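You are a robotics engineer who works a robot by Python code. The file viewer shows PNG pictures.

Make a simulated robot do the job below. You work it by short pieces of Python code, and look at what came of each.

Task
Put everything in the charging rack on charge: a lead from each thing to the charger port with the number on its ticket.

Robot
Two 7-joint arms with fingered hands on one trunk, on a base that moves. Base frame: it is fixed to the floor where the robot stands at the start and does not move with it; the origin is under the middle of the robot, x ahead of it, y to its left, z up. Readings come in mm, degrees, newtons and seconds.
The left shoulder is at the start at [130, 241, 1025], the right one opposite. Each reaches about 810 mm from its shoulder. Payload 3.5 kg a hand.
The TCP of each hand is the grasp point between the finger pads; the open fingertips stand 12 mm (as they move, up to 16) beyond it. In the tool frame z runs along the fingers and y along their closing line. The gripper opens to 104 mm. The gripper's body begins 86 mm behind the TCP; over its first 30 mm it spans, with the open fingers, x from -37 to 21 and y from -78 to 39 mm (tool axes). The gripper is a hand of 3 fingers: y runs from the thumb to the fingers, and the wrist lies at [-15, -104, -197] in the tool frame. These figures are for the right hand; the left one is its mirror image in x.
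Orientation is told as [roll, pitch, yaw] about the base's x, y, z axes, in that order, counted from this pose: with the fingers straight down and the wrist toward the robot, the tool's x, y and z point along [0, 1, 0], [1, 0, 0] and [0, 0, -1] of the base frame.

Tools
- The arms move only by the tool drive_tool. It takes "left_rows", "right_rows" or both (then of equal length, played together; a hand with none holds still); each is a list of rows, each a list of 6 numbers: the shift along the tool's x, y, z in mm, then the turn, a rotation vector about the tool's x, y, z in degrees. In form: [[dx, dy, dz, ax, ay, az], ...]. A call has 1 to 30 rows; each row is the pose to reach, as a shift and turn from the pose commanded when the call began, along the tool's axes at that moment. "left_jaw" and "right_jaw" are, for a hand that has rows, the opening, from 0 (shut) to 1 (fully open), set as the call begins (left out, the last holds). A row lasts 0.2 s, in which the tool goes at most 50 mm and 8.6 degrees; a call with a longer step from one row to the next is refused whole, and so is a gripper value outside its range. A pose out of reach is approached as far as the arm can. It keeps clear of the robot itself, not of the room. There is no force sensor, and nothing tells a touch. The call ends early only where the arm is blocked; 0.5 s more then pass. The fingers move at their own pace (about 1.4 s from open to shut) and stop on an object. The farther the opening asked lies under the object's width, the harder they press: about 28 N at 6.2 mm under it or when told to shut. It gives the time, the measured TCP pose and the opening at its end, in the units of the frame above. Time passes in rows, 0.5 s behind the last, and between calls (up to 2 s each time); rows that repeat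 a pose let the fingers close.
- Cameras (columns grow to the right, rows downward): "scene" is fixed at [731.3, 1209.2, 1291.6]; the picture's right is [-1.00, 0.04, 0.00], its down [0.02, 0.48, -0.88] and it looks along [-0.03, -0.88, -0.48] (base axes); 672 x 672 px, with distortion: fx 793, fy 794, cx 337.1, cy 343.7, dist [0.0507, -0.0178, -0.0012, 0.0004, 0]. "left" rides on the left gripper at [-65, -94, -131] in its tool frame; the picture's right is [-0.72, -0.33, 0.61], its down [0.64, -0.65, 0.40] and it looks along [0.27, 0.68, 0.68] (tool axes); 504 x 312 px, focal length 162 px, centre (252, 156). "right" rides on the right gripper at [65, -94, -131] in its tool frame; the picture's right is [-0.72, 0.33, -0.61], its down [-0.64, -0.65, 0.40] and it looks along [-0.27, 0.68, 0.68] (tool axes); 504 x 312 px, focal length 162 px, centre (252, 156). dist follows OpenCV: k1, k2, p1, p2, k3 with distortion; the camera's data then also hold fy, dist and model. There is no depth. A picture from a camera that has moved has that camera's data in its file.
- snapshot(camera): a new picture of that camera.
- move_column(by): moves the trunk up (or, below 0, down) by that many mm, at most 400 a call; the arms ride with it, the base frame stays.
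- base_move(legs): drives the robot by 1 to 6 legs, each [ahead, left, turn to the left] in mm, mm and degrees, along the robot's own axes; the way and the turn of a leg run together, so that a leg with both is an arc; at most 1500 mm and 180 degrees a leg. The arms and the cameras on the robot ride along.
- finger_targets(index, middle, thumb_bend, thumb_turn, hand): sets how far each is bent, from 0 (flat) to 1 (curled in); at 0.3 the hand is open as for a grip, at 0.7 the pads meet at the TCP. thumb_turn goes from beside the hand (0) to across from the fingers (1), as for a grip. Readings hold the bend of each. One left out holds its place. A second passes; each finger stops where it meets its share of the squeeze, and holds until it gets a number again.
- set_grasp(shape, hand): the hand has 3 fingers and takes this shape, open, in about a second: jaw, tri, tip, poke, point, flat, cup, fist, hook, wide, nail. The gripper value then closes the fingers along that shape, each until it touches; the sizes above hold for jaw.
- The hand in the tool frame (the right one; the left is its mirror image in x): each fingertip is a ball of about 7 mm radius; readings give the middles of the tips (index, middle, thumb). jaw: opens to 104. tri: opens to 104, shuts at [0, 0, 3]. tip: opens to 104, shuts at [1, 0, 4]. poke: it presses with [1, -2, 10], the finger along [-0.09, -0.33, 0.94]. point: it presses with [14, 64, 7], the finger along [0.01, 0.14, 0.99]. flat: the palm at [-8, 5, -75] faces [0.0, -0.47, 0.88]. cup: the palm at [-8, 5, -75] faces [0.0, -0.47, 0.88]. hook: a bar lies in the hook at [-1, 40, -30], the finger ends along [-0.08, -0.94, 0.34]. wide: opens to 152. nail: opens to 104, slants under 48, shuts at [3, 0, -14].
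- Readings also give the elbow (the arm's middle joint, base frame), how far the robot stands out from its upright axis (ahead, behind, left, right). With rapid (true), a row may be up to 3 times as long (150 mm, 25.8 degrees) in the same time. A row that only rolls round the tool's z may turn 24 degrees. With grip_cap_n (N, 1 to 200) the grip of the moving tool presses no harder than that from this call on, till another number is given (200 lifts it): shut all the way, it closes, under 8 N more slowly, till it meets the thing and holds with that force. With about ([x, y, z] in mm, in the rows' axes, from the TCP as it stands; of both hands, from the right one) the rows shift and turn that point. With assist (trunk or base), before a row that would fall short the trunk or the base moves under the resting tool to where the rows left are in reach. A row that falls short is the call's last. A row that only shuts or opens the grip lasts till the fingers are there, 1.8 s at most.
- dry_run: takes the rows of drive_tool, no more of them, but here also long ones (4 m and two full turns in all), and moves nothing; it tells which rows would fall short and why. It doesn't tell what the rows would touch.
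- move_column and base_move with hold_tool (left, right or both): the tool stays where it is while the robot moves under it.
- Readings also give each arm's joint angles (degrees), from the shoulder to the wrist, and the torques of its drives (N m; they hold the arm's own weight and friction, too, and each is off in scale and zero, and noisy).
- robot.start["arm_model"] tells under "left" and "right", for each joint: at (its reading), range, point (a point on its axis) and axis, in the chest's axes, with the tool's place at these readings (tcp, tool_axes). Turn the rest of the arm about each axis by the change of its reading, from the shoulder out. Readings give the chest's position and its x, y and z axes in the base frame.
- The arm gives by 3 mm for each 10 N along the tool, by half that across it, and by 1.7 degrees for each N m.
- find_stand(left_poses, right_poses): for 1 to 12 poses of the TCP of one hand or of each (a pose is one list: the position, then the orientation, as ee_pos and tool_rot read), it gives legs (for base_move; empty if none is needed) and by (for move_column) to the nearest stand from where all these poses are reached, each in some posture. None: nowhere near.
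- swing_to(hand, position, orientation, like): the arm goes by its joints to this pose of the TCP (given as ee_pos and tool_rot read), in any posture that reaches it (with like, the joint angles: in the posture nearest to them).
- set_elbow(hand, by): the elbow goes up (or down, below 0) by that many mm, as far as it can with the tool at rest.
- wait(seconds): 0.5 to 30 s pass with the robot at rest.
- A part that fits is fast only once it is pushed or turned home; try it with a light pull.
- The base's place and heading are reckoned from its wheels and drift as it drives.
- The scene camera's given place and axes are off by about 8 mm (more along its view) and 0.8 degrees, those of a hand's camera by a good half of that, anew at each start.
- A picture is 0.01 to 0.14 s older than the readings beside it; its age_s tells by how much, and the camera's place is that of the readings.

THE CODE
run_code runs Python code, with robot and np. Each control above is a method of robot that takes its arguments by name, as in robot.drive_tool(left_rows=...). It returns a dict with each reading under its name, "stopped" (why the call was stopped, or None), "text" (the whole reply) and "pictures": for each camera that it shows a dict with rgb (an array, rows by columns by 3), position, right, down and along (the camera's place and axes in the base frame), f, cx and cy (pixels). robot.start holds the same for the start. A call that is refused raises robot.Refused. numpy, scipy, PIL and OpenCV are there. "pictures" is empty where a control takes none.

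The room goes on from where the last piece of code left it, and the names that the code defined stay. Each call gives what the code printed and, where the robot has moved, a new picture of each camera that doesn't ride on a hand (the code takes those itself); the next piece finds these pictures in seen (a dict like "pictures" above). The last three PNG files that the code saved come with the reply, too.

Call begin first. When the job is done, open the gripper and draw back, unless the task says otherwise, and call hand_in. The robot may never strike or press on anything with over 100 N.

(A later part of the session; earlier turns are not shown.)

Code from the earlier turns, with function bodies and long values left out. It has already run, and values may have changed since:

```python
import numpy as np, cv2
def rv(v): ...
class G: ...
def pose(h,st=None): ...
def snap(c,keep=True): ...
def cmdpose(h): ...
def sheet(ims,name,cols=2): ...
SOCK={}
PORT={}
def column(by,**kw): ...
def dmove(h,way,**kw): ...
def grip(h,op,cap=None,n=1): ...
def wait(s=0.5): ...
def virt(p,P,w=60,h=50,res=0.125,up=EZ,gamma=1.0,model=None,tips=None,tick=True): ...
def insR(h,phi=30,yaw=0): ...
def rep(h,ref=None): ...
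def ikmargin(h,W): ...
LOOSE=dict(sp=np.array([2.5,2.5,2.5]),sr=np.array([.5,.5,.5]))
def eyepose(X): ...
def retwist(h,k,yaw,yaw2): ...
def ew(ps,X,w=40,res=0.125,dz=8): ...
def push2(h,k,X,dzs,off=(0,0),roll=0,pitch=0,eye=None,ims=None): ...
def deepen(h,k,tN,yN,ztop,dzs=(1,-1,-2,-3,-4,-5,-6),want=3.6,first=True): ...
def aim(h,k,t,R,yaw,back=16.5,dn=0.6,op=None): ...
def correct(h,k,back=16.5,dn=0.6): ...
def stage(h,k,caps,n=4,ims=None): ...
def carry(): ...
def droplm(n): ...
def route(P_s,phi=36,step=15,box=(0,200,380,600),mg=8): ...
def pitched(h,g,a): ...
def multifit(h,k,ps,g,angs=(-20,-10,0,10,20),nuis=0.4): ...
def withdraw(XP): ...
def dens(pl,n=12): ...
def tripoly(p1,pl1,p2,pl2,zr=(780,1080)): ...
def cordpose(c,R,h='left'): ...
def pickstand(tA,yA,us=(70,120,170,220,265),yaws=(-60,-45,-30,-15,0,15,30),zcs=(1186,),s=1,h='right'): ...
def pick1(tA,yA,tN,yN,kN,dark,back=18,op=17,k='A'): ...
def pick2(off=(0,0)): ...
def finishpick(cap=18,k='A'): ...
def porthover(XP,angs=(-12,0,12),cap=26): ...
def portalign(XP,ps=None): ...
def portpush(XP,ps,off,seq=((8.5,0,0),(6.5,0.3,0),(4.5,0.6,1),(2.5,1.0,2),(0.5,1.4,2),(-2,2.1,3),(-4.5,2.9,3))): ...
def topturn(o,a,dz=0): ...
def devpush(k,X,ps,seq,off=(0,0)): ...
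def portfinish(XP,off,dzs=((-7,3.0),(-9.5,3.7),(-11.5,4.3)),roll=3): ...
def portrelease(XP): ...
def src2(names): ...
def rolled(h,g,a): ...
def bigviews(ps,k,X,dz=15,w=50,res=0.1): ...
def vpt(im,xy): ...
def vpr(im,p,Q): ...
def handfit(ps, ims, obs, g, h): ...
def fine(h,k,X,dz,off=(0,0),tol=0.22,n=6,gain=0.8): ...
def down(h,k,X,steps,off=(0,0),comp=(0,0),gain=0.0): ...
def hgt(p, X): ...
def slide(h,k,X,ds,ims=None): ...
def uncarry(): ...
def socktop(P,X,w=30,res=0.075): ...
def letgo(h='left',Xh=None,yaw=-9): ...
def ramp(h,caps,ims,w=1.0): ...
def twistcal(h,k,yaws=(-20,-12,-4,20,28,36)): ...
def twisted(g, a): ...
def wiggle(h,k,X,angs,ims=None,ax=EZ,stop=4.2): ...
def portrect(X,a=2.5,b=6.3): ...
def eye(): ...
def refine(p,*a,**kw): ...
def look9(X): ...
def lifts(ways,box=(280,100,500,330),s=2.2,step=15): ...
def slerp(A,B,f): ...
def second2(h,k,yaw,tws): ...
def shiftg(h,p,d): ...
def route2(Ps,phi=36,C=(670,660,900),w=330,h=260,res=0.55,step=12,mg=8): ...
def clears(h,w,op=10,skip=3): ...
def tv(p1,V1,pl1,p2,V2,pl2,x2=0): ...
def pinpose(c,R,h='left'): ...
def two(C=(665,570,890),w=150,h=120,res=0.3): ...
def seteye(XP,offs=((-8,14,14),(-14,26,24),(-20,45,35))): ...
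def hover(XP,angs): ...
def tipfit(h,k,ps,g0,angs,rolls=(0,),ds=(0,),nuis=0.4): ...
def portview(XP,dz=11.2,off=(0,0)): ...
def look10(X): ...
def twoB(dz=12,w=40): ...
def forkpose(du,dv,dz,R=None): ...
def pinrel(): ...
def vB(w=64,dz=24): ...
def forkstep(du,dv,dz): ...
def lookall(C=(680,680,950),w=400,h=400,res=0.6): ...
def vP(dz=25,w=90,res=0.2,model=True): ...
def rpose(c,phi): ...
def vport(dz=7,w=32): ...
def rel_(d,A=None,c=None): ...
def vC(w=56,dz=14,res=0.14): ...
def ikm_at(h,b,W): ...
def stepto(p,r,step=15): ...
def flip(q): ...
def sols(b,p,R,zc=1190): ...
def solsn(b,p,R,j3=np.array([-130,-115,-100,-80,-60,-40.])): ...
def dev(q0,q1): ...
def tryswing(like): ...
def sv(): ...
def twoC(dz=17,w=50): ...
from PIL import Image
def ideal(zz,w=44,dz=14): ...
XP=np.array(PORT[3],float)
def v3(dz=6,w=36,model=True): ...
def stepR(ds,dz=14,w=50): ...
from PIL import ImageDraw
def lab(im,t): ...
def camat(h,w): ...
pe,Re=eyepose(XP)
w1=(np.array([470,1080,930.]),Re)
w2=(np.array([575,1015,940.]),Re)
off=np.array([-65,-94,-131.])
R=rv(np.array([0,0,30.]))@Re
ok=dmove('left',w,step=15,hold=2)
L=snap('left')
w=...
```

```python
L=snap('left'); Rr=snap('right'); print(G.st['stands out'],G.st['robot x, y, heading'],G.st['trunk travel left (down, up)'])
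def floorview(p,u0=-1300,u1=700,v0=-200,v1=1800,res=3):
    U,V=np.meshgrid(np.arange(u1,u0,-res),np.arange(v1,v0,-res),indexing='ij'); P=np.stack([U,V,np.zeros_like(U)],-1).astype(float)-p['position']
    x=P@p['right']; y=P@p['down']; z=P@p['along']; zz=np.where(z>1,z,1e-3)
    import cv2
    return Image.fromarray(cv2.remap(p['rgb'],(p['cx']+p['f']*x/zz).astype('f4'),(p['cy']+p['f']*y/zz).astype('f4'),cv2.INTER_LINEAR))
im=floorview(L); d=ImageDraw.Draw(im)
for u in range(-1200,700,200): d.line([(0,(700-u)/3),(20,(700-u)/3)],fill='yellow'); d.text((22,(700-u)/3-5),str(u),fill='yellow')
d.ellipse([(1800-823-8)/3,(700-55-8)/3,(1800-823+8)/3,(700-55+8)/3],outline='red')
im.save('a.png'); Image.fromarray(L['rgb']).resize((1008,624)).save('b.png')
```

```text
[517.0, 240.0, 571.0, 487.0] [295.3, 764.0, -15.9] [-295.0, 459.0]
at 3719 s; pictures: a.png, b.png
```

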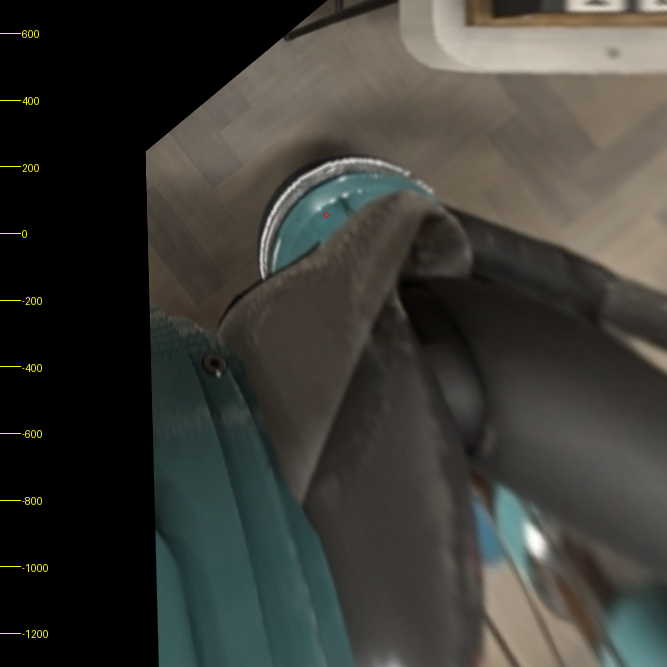

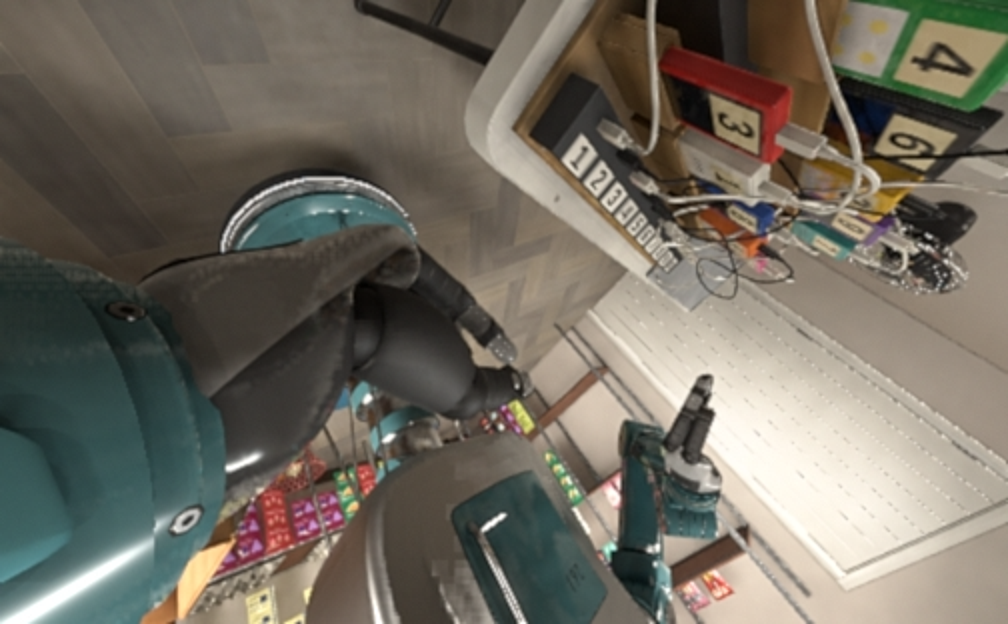

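```python
before=snap('scene')
w=(np.array([430,1080,960.]),Re); print(ikmargin('left',[w])); dmove('left',w,step=15,hold=1)
column(110)
grip('left',100,cap=200,n=8); grip('right',100,cap=200,n=8)
wait(10)
sc=snap('scene'); print(pose('left')[0],pose('right')[0]); rep('left'); rep('right')
sheet([lab(virt(sc,np.array(PORT[n])+[0,0,14],50,56,0.18,gamma=0.6),'port %d'%n) for n in range(1,11)],'a.png',5)
sheet([lab(virt(sc,np.array(SOCK[n])+[0,0,14],50,56,0.18,gamma=0.6),'dev %d'%n) for n in range(1,11)],'b.png',5)
s0=robot.start['pictures']['scene']['rgb']
Image.fromarray(np.hstack([s0[:,:460],sc['rgb'][:,:460]])).resize((1380,1008)).save('c.png')
```

```text
[20.54]
[ 430.47 1079.89 1069.8 ] [ 498.68  760.7  1095.  ]
left  op 93.0 [-0.4, 57.6, 3.2] [-0.3, -57.8, 2.4]
right  op 95.7 [-0.6, 54.1, 3.5] [-0.1, -58.6, 1.1]
at 3742 s; pictures: scene, a.png, b.png, c.png
```

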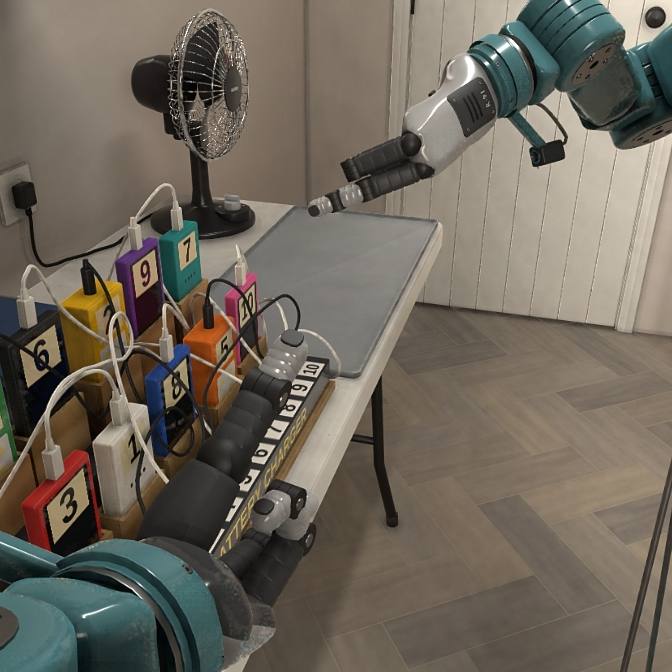

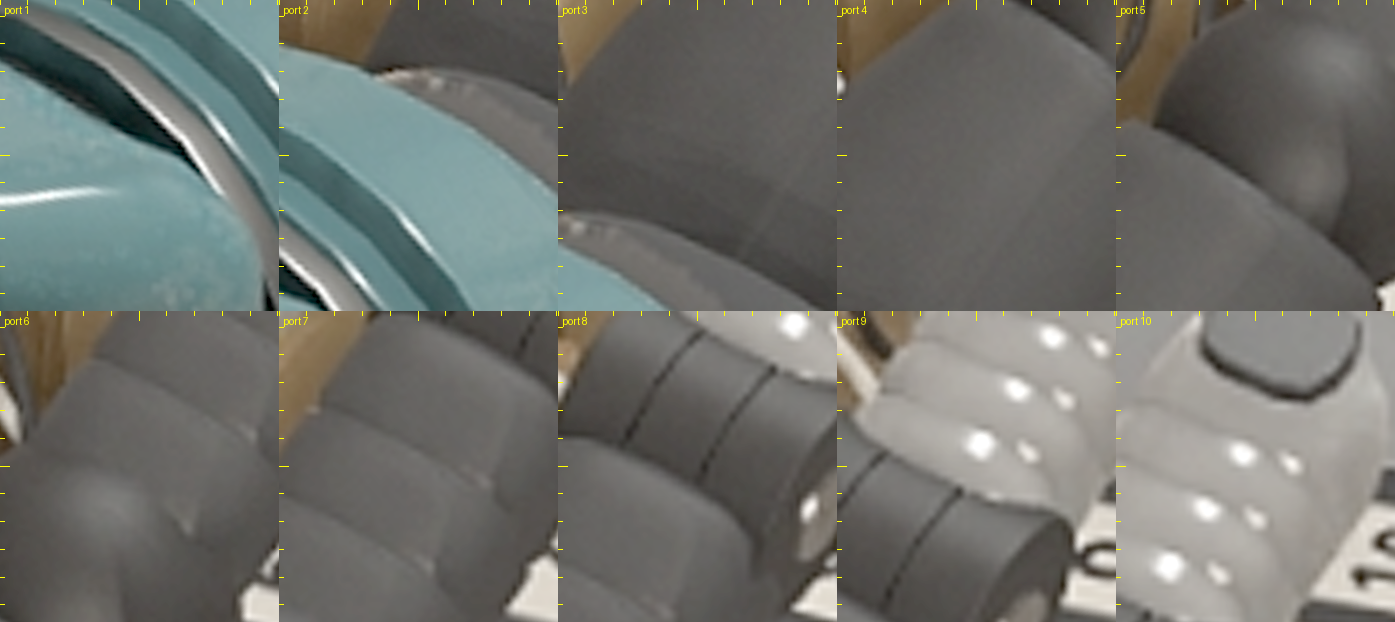

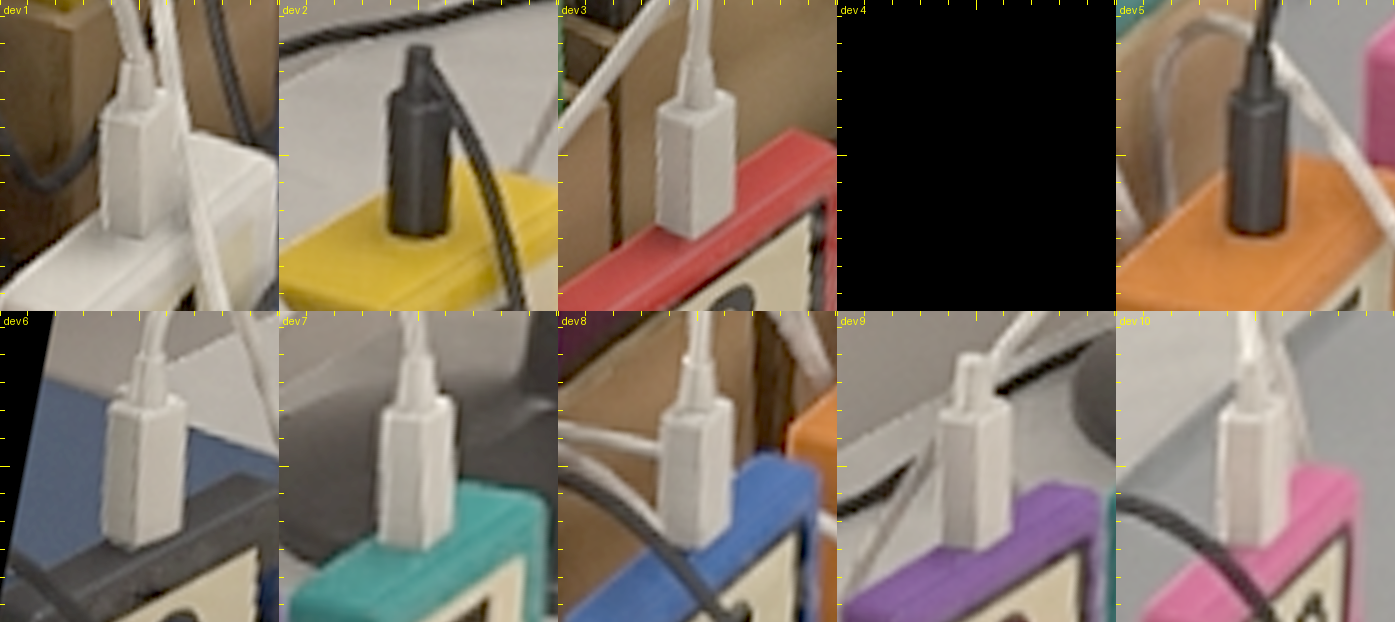

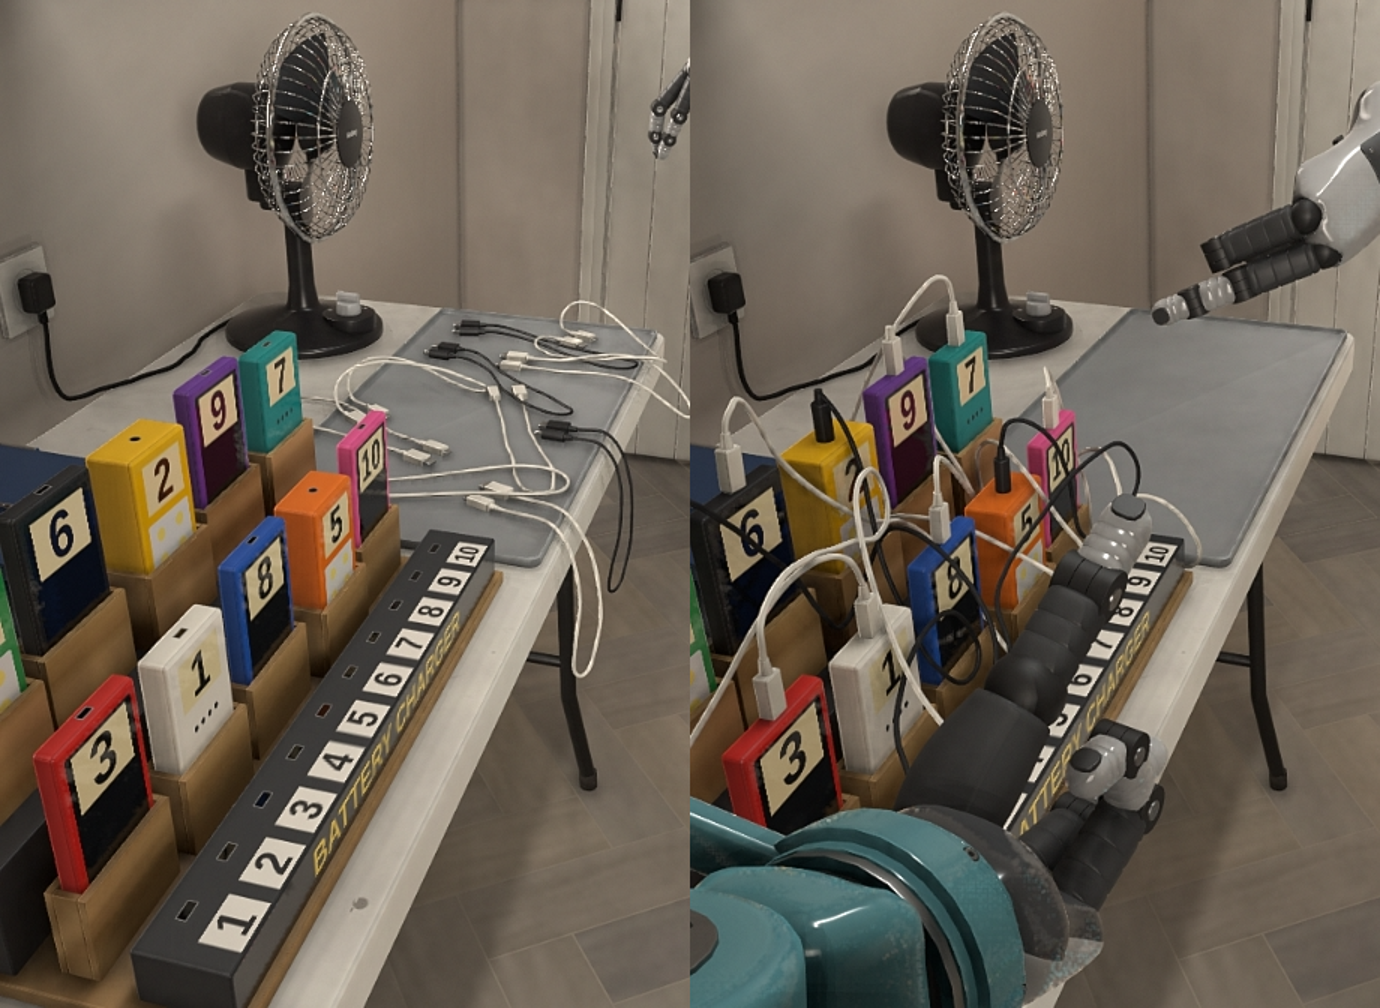

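```python
w=(np.array([400,1080,900.]),Re); print(ikmargin('left',[w]),clears('left',w,op=100)); print(dmove('left',w,step=20,hold=2))
wait(3)
sc=snap('scene'); print(pose('left')[0],pose('right')[0])
sheet([lab(virt(sc,np.array(PORT[n])+[0,0,14],50,56,0.18,gamma=0.6),'port %d'%n) for n in range(1,11)],'a.png',5)
Image.fromarray(sc['rgb'][150:672,:400]).resize((1000,1305),Image.LANCZOS).save('b.png')
```

```text
[25.] {}
True
[ 399.02 1079.15  900.9 ] [ 498.65  760.8  1095.  ]
at 3751 s; pictures: scene, a.png, b.png
```

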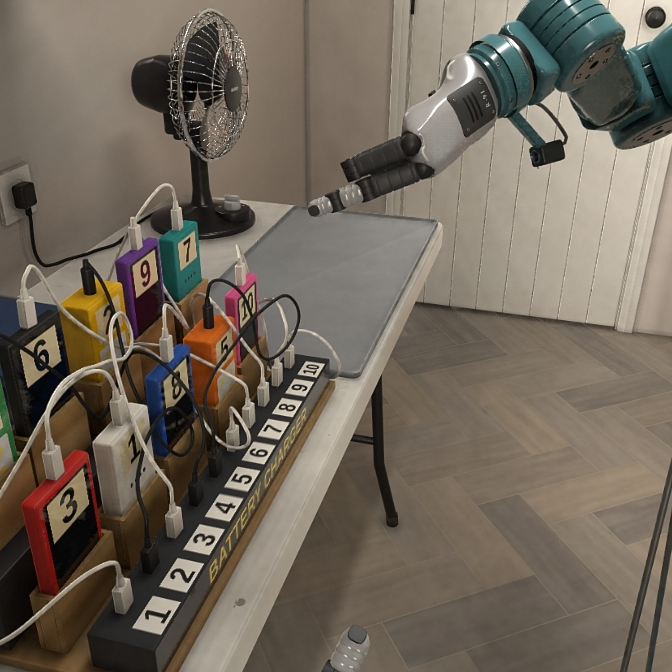

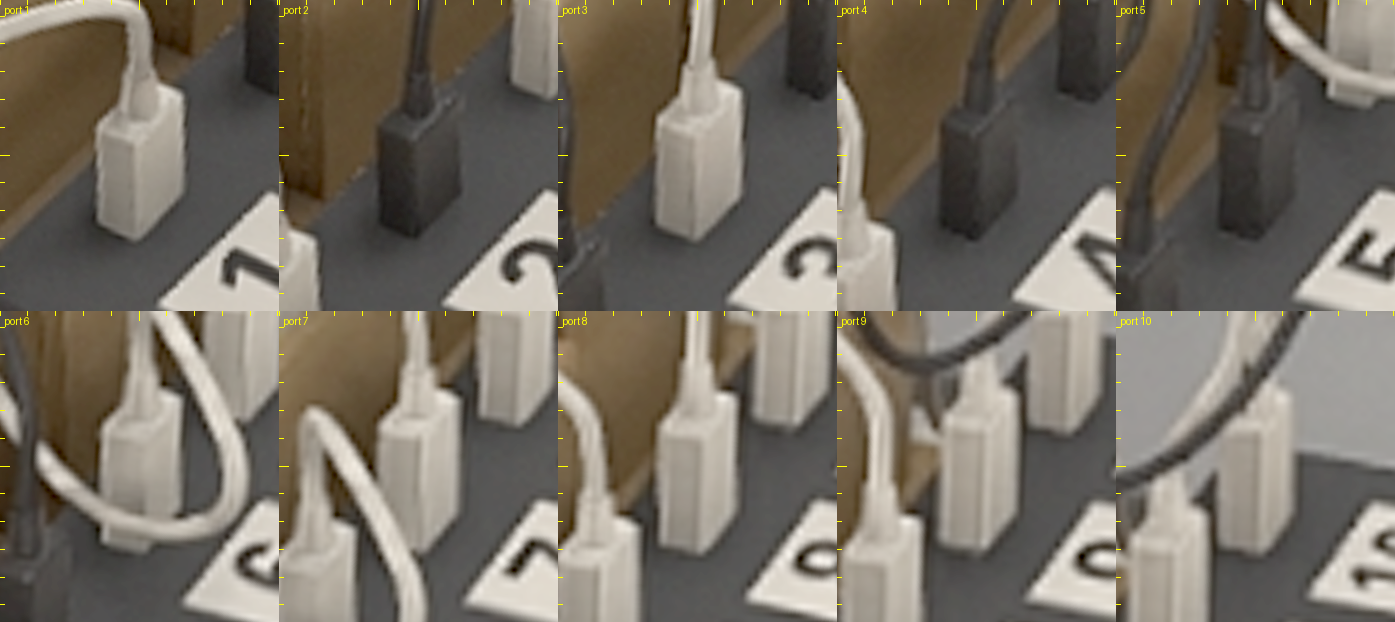

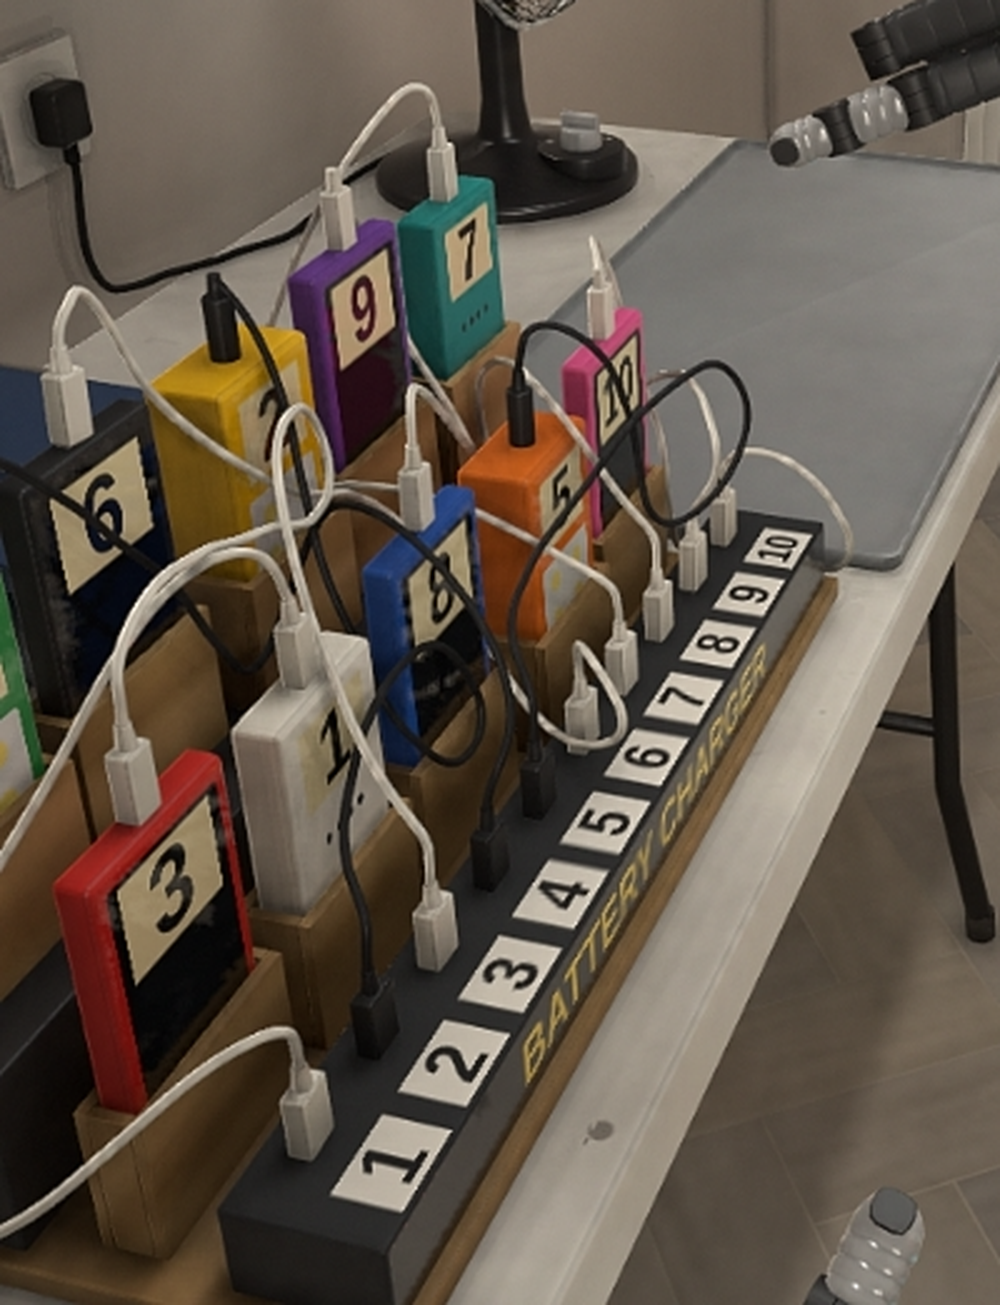

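Request:
hand_in()

```text
Handed in.
```

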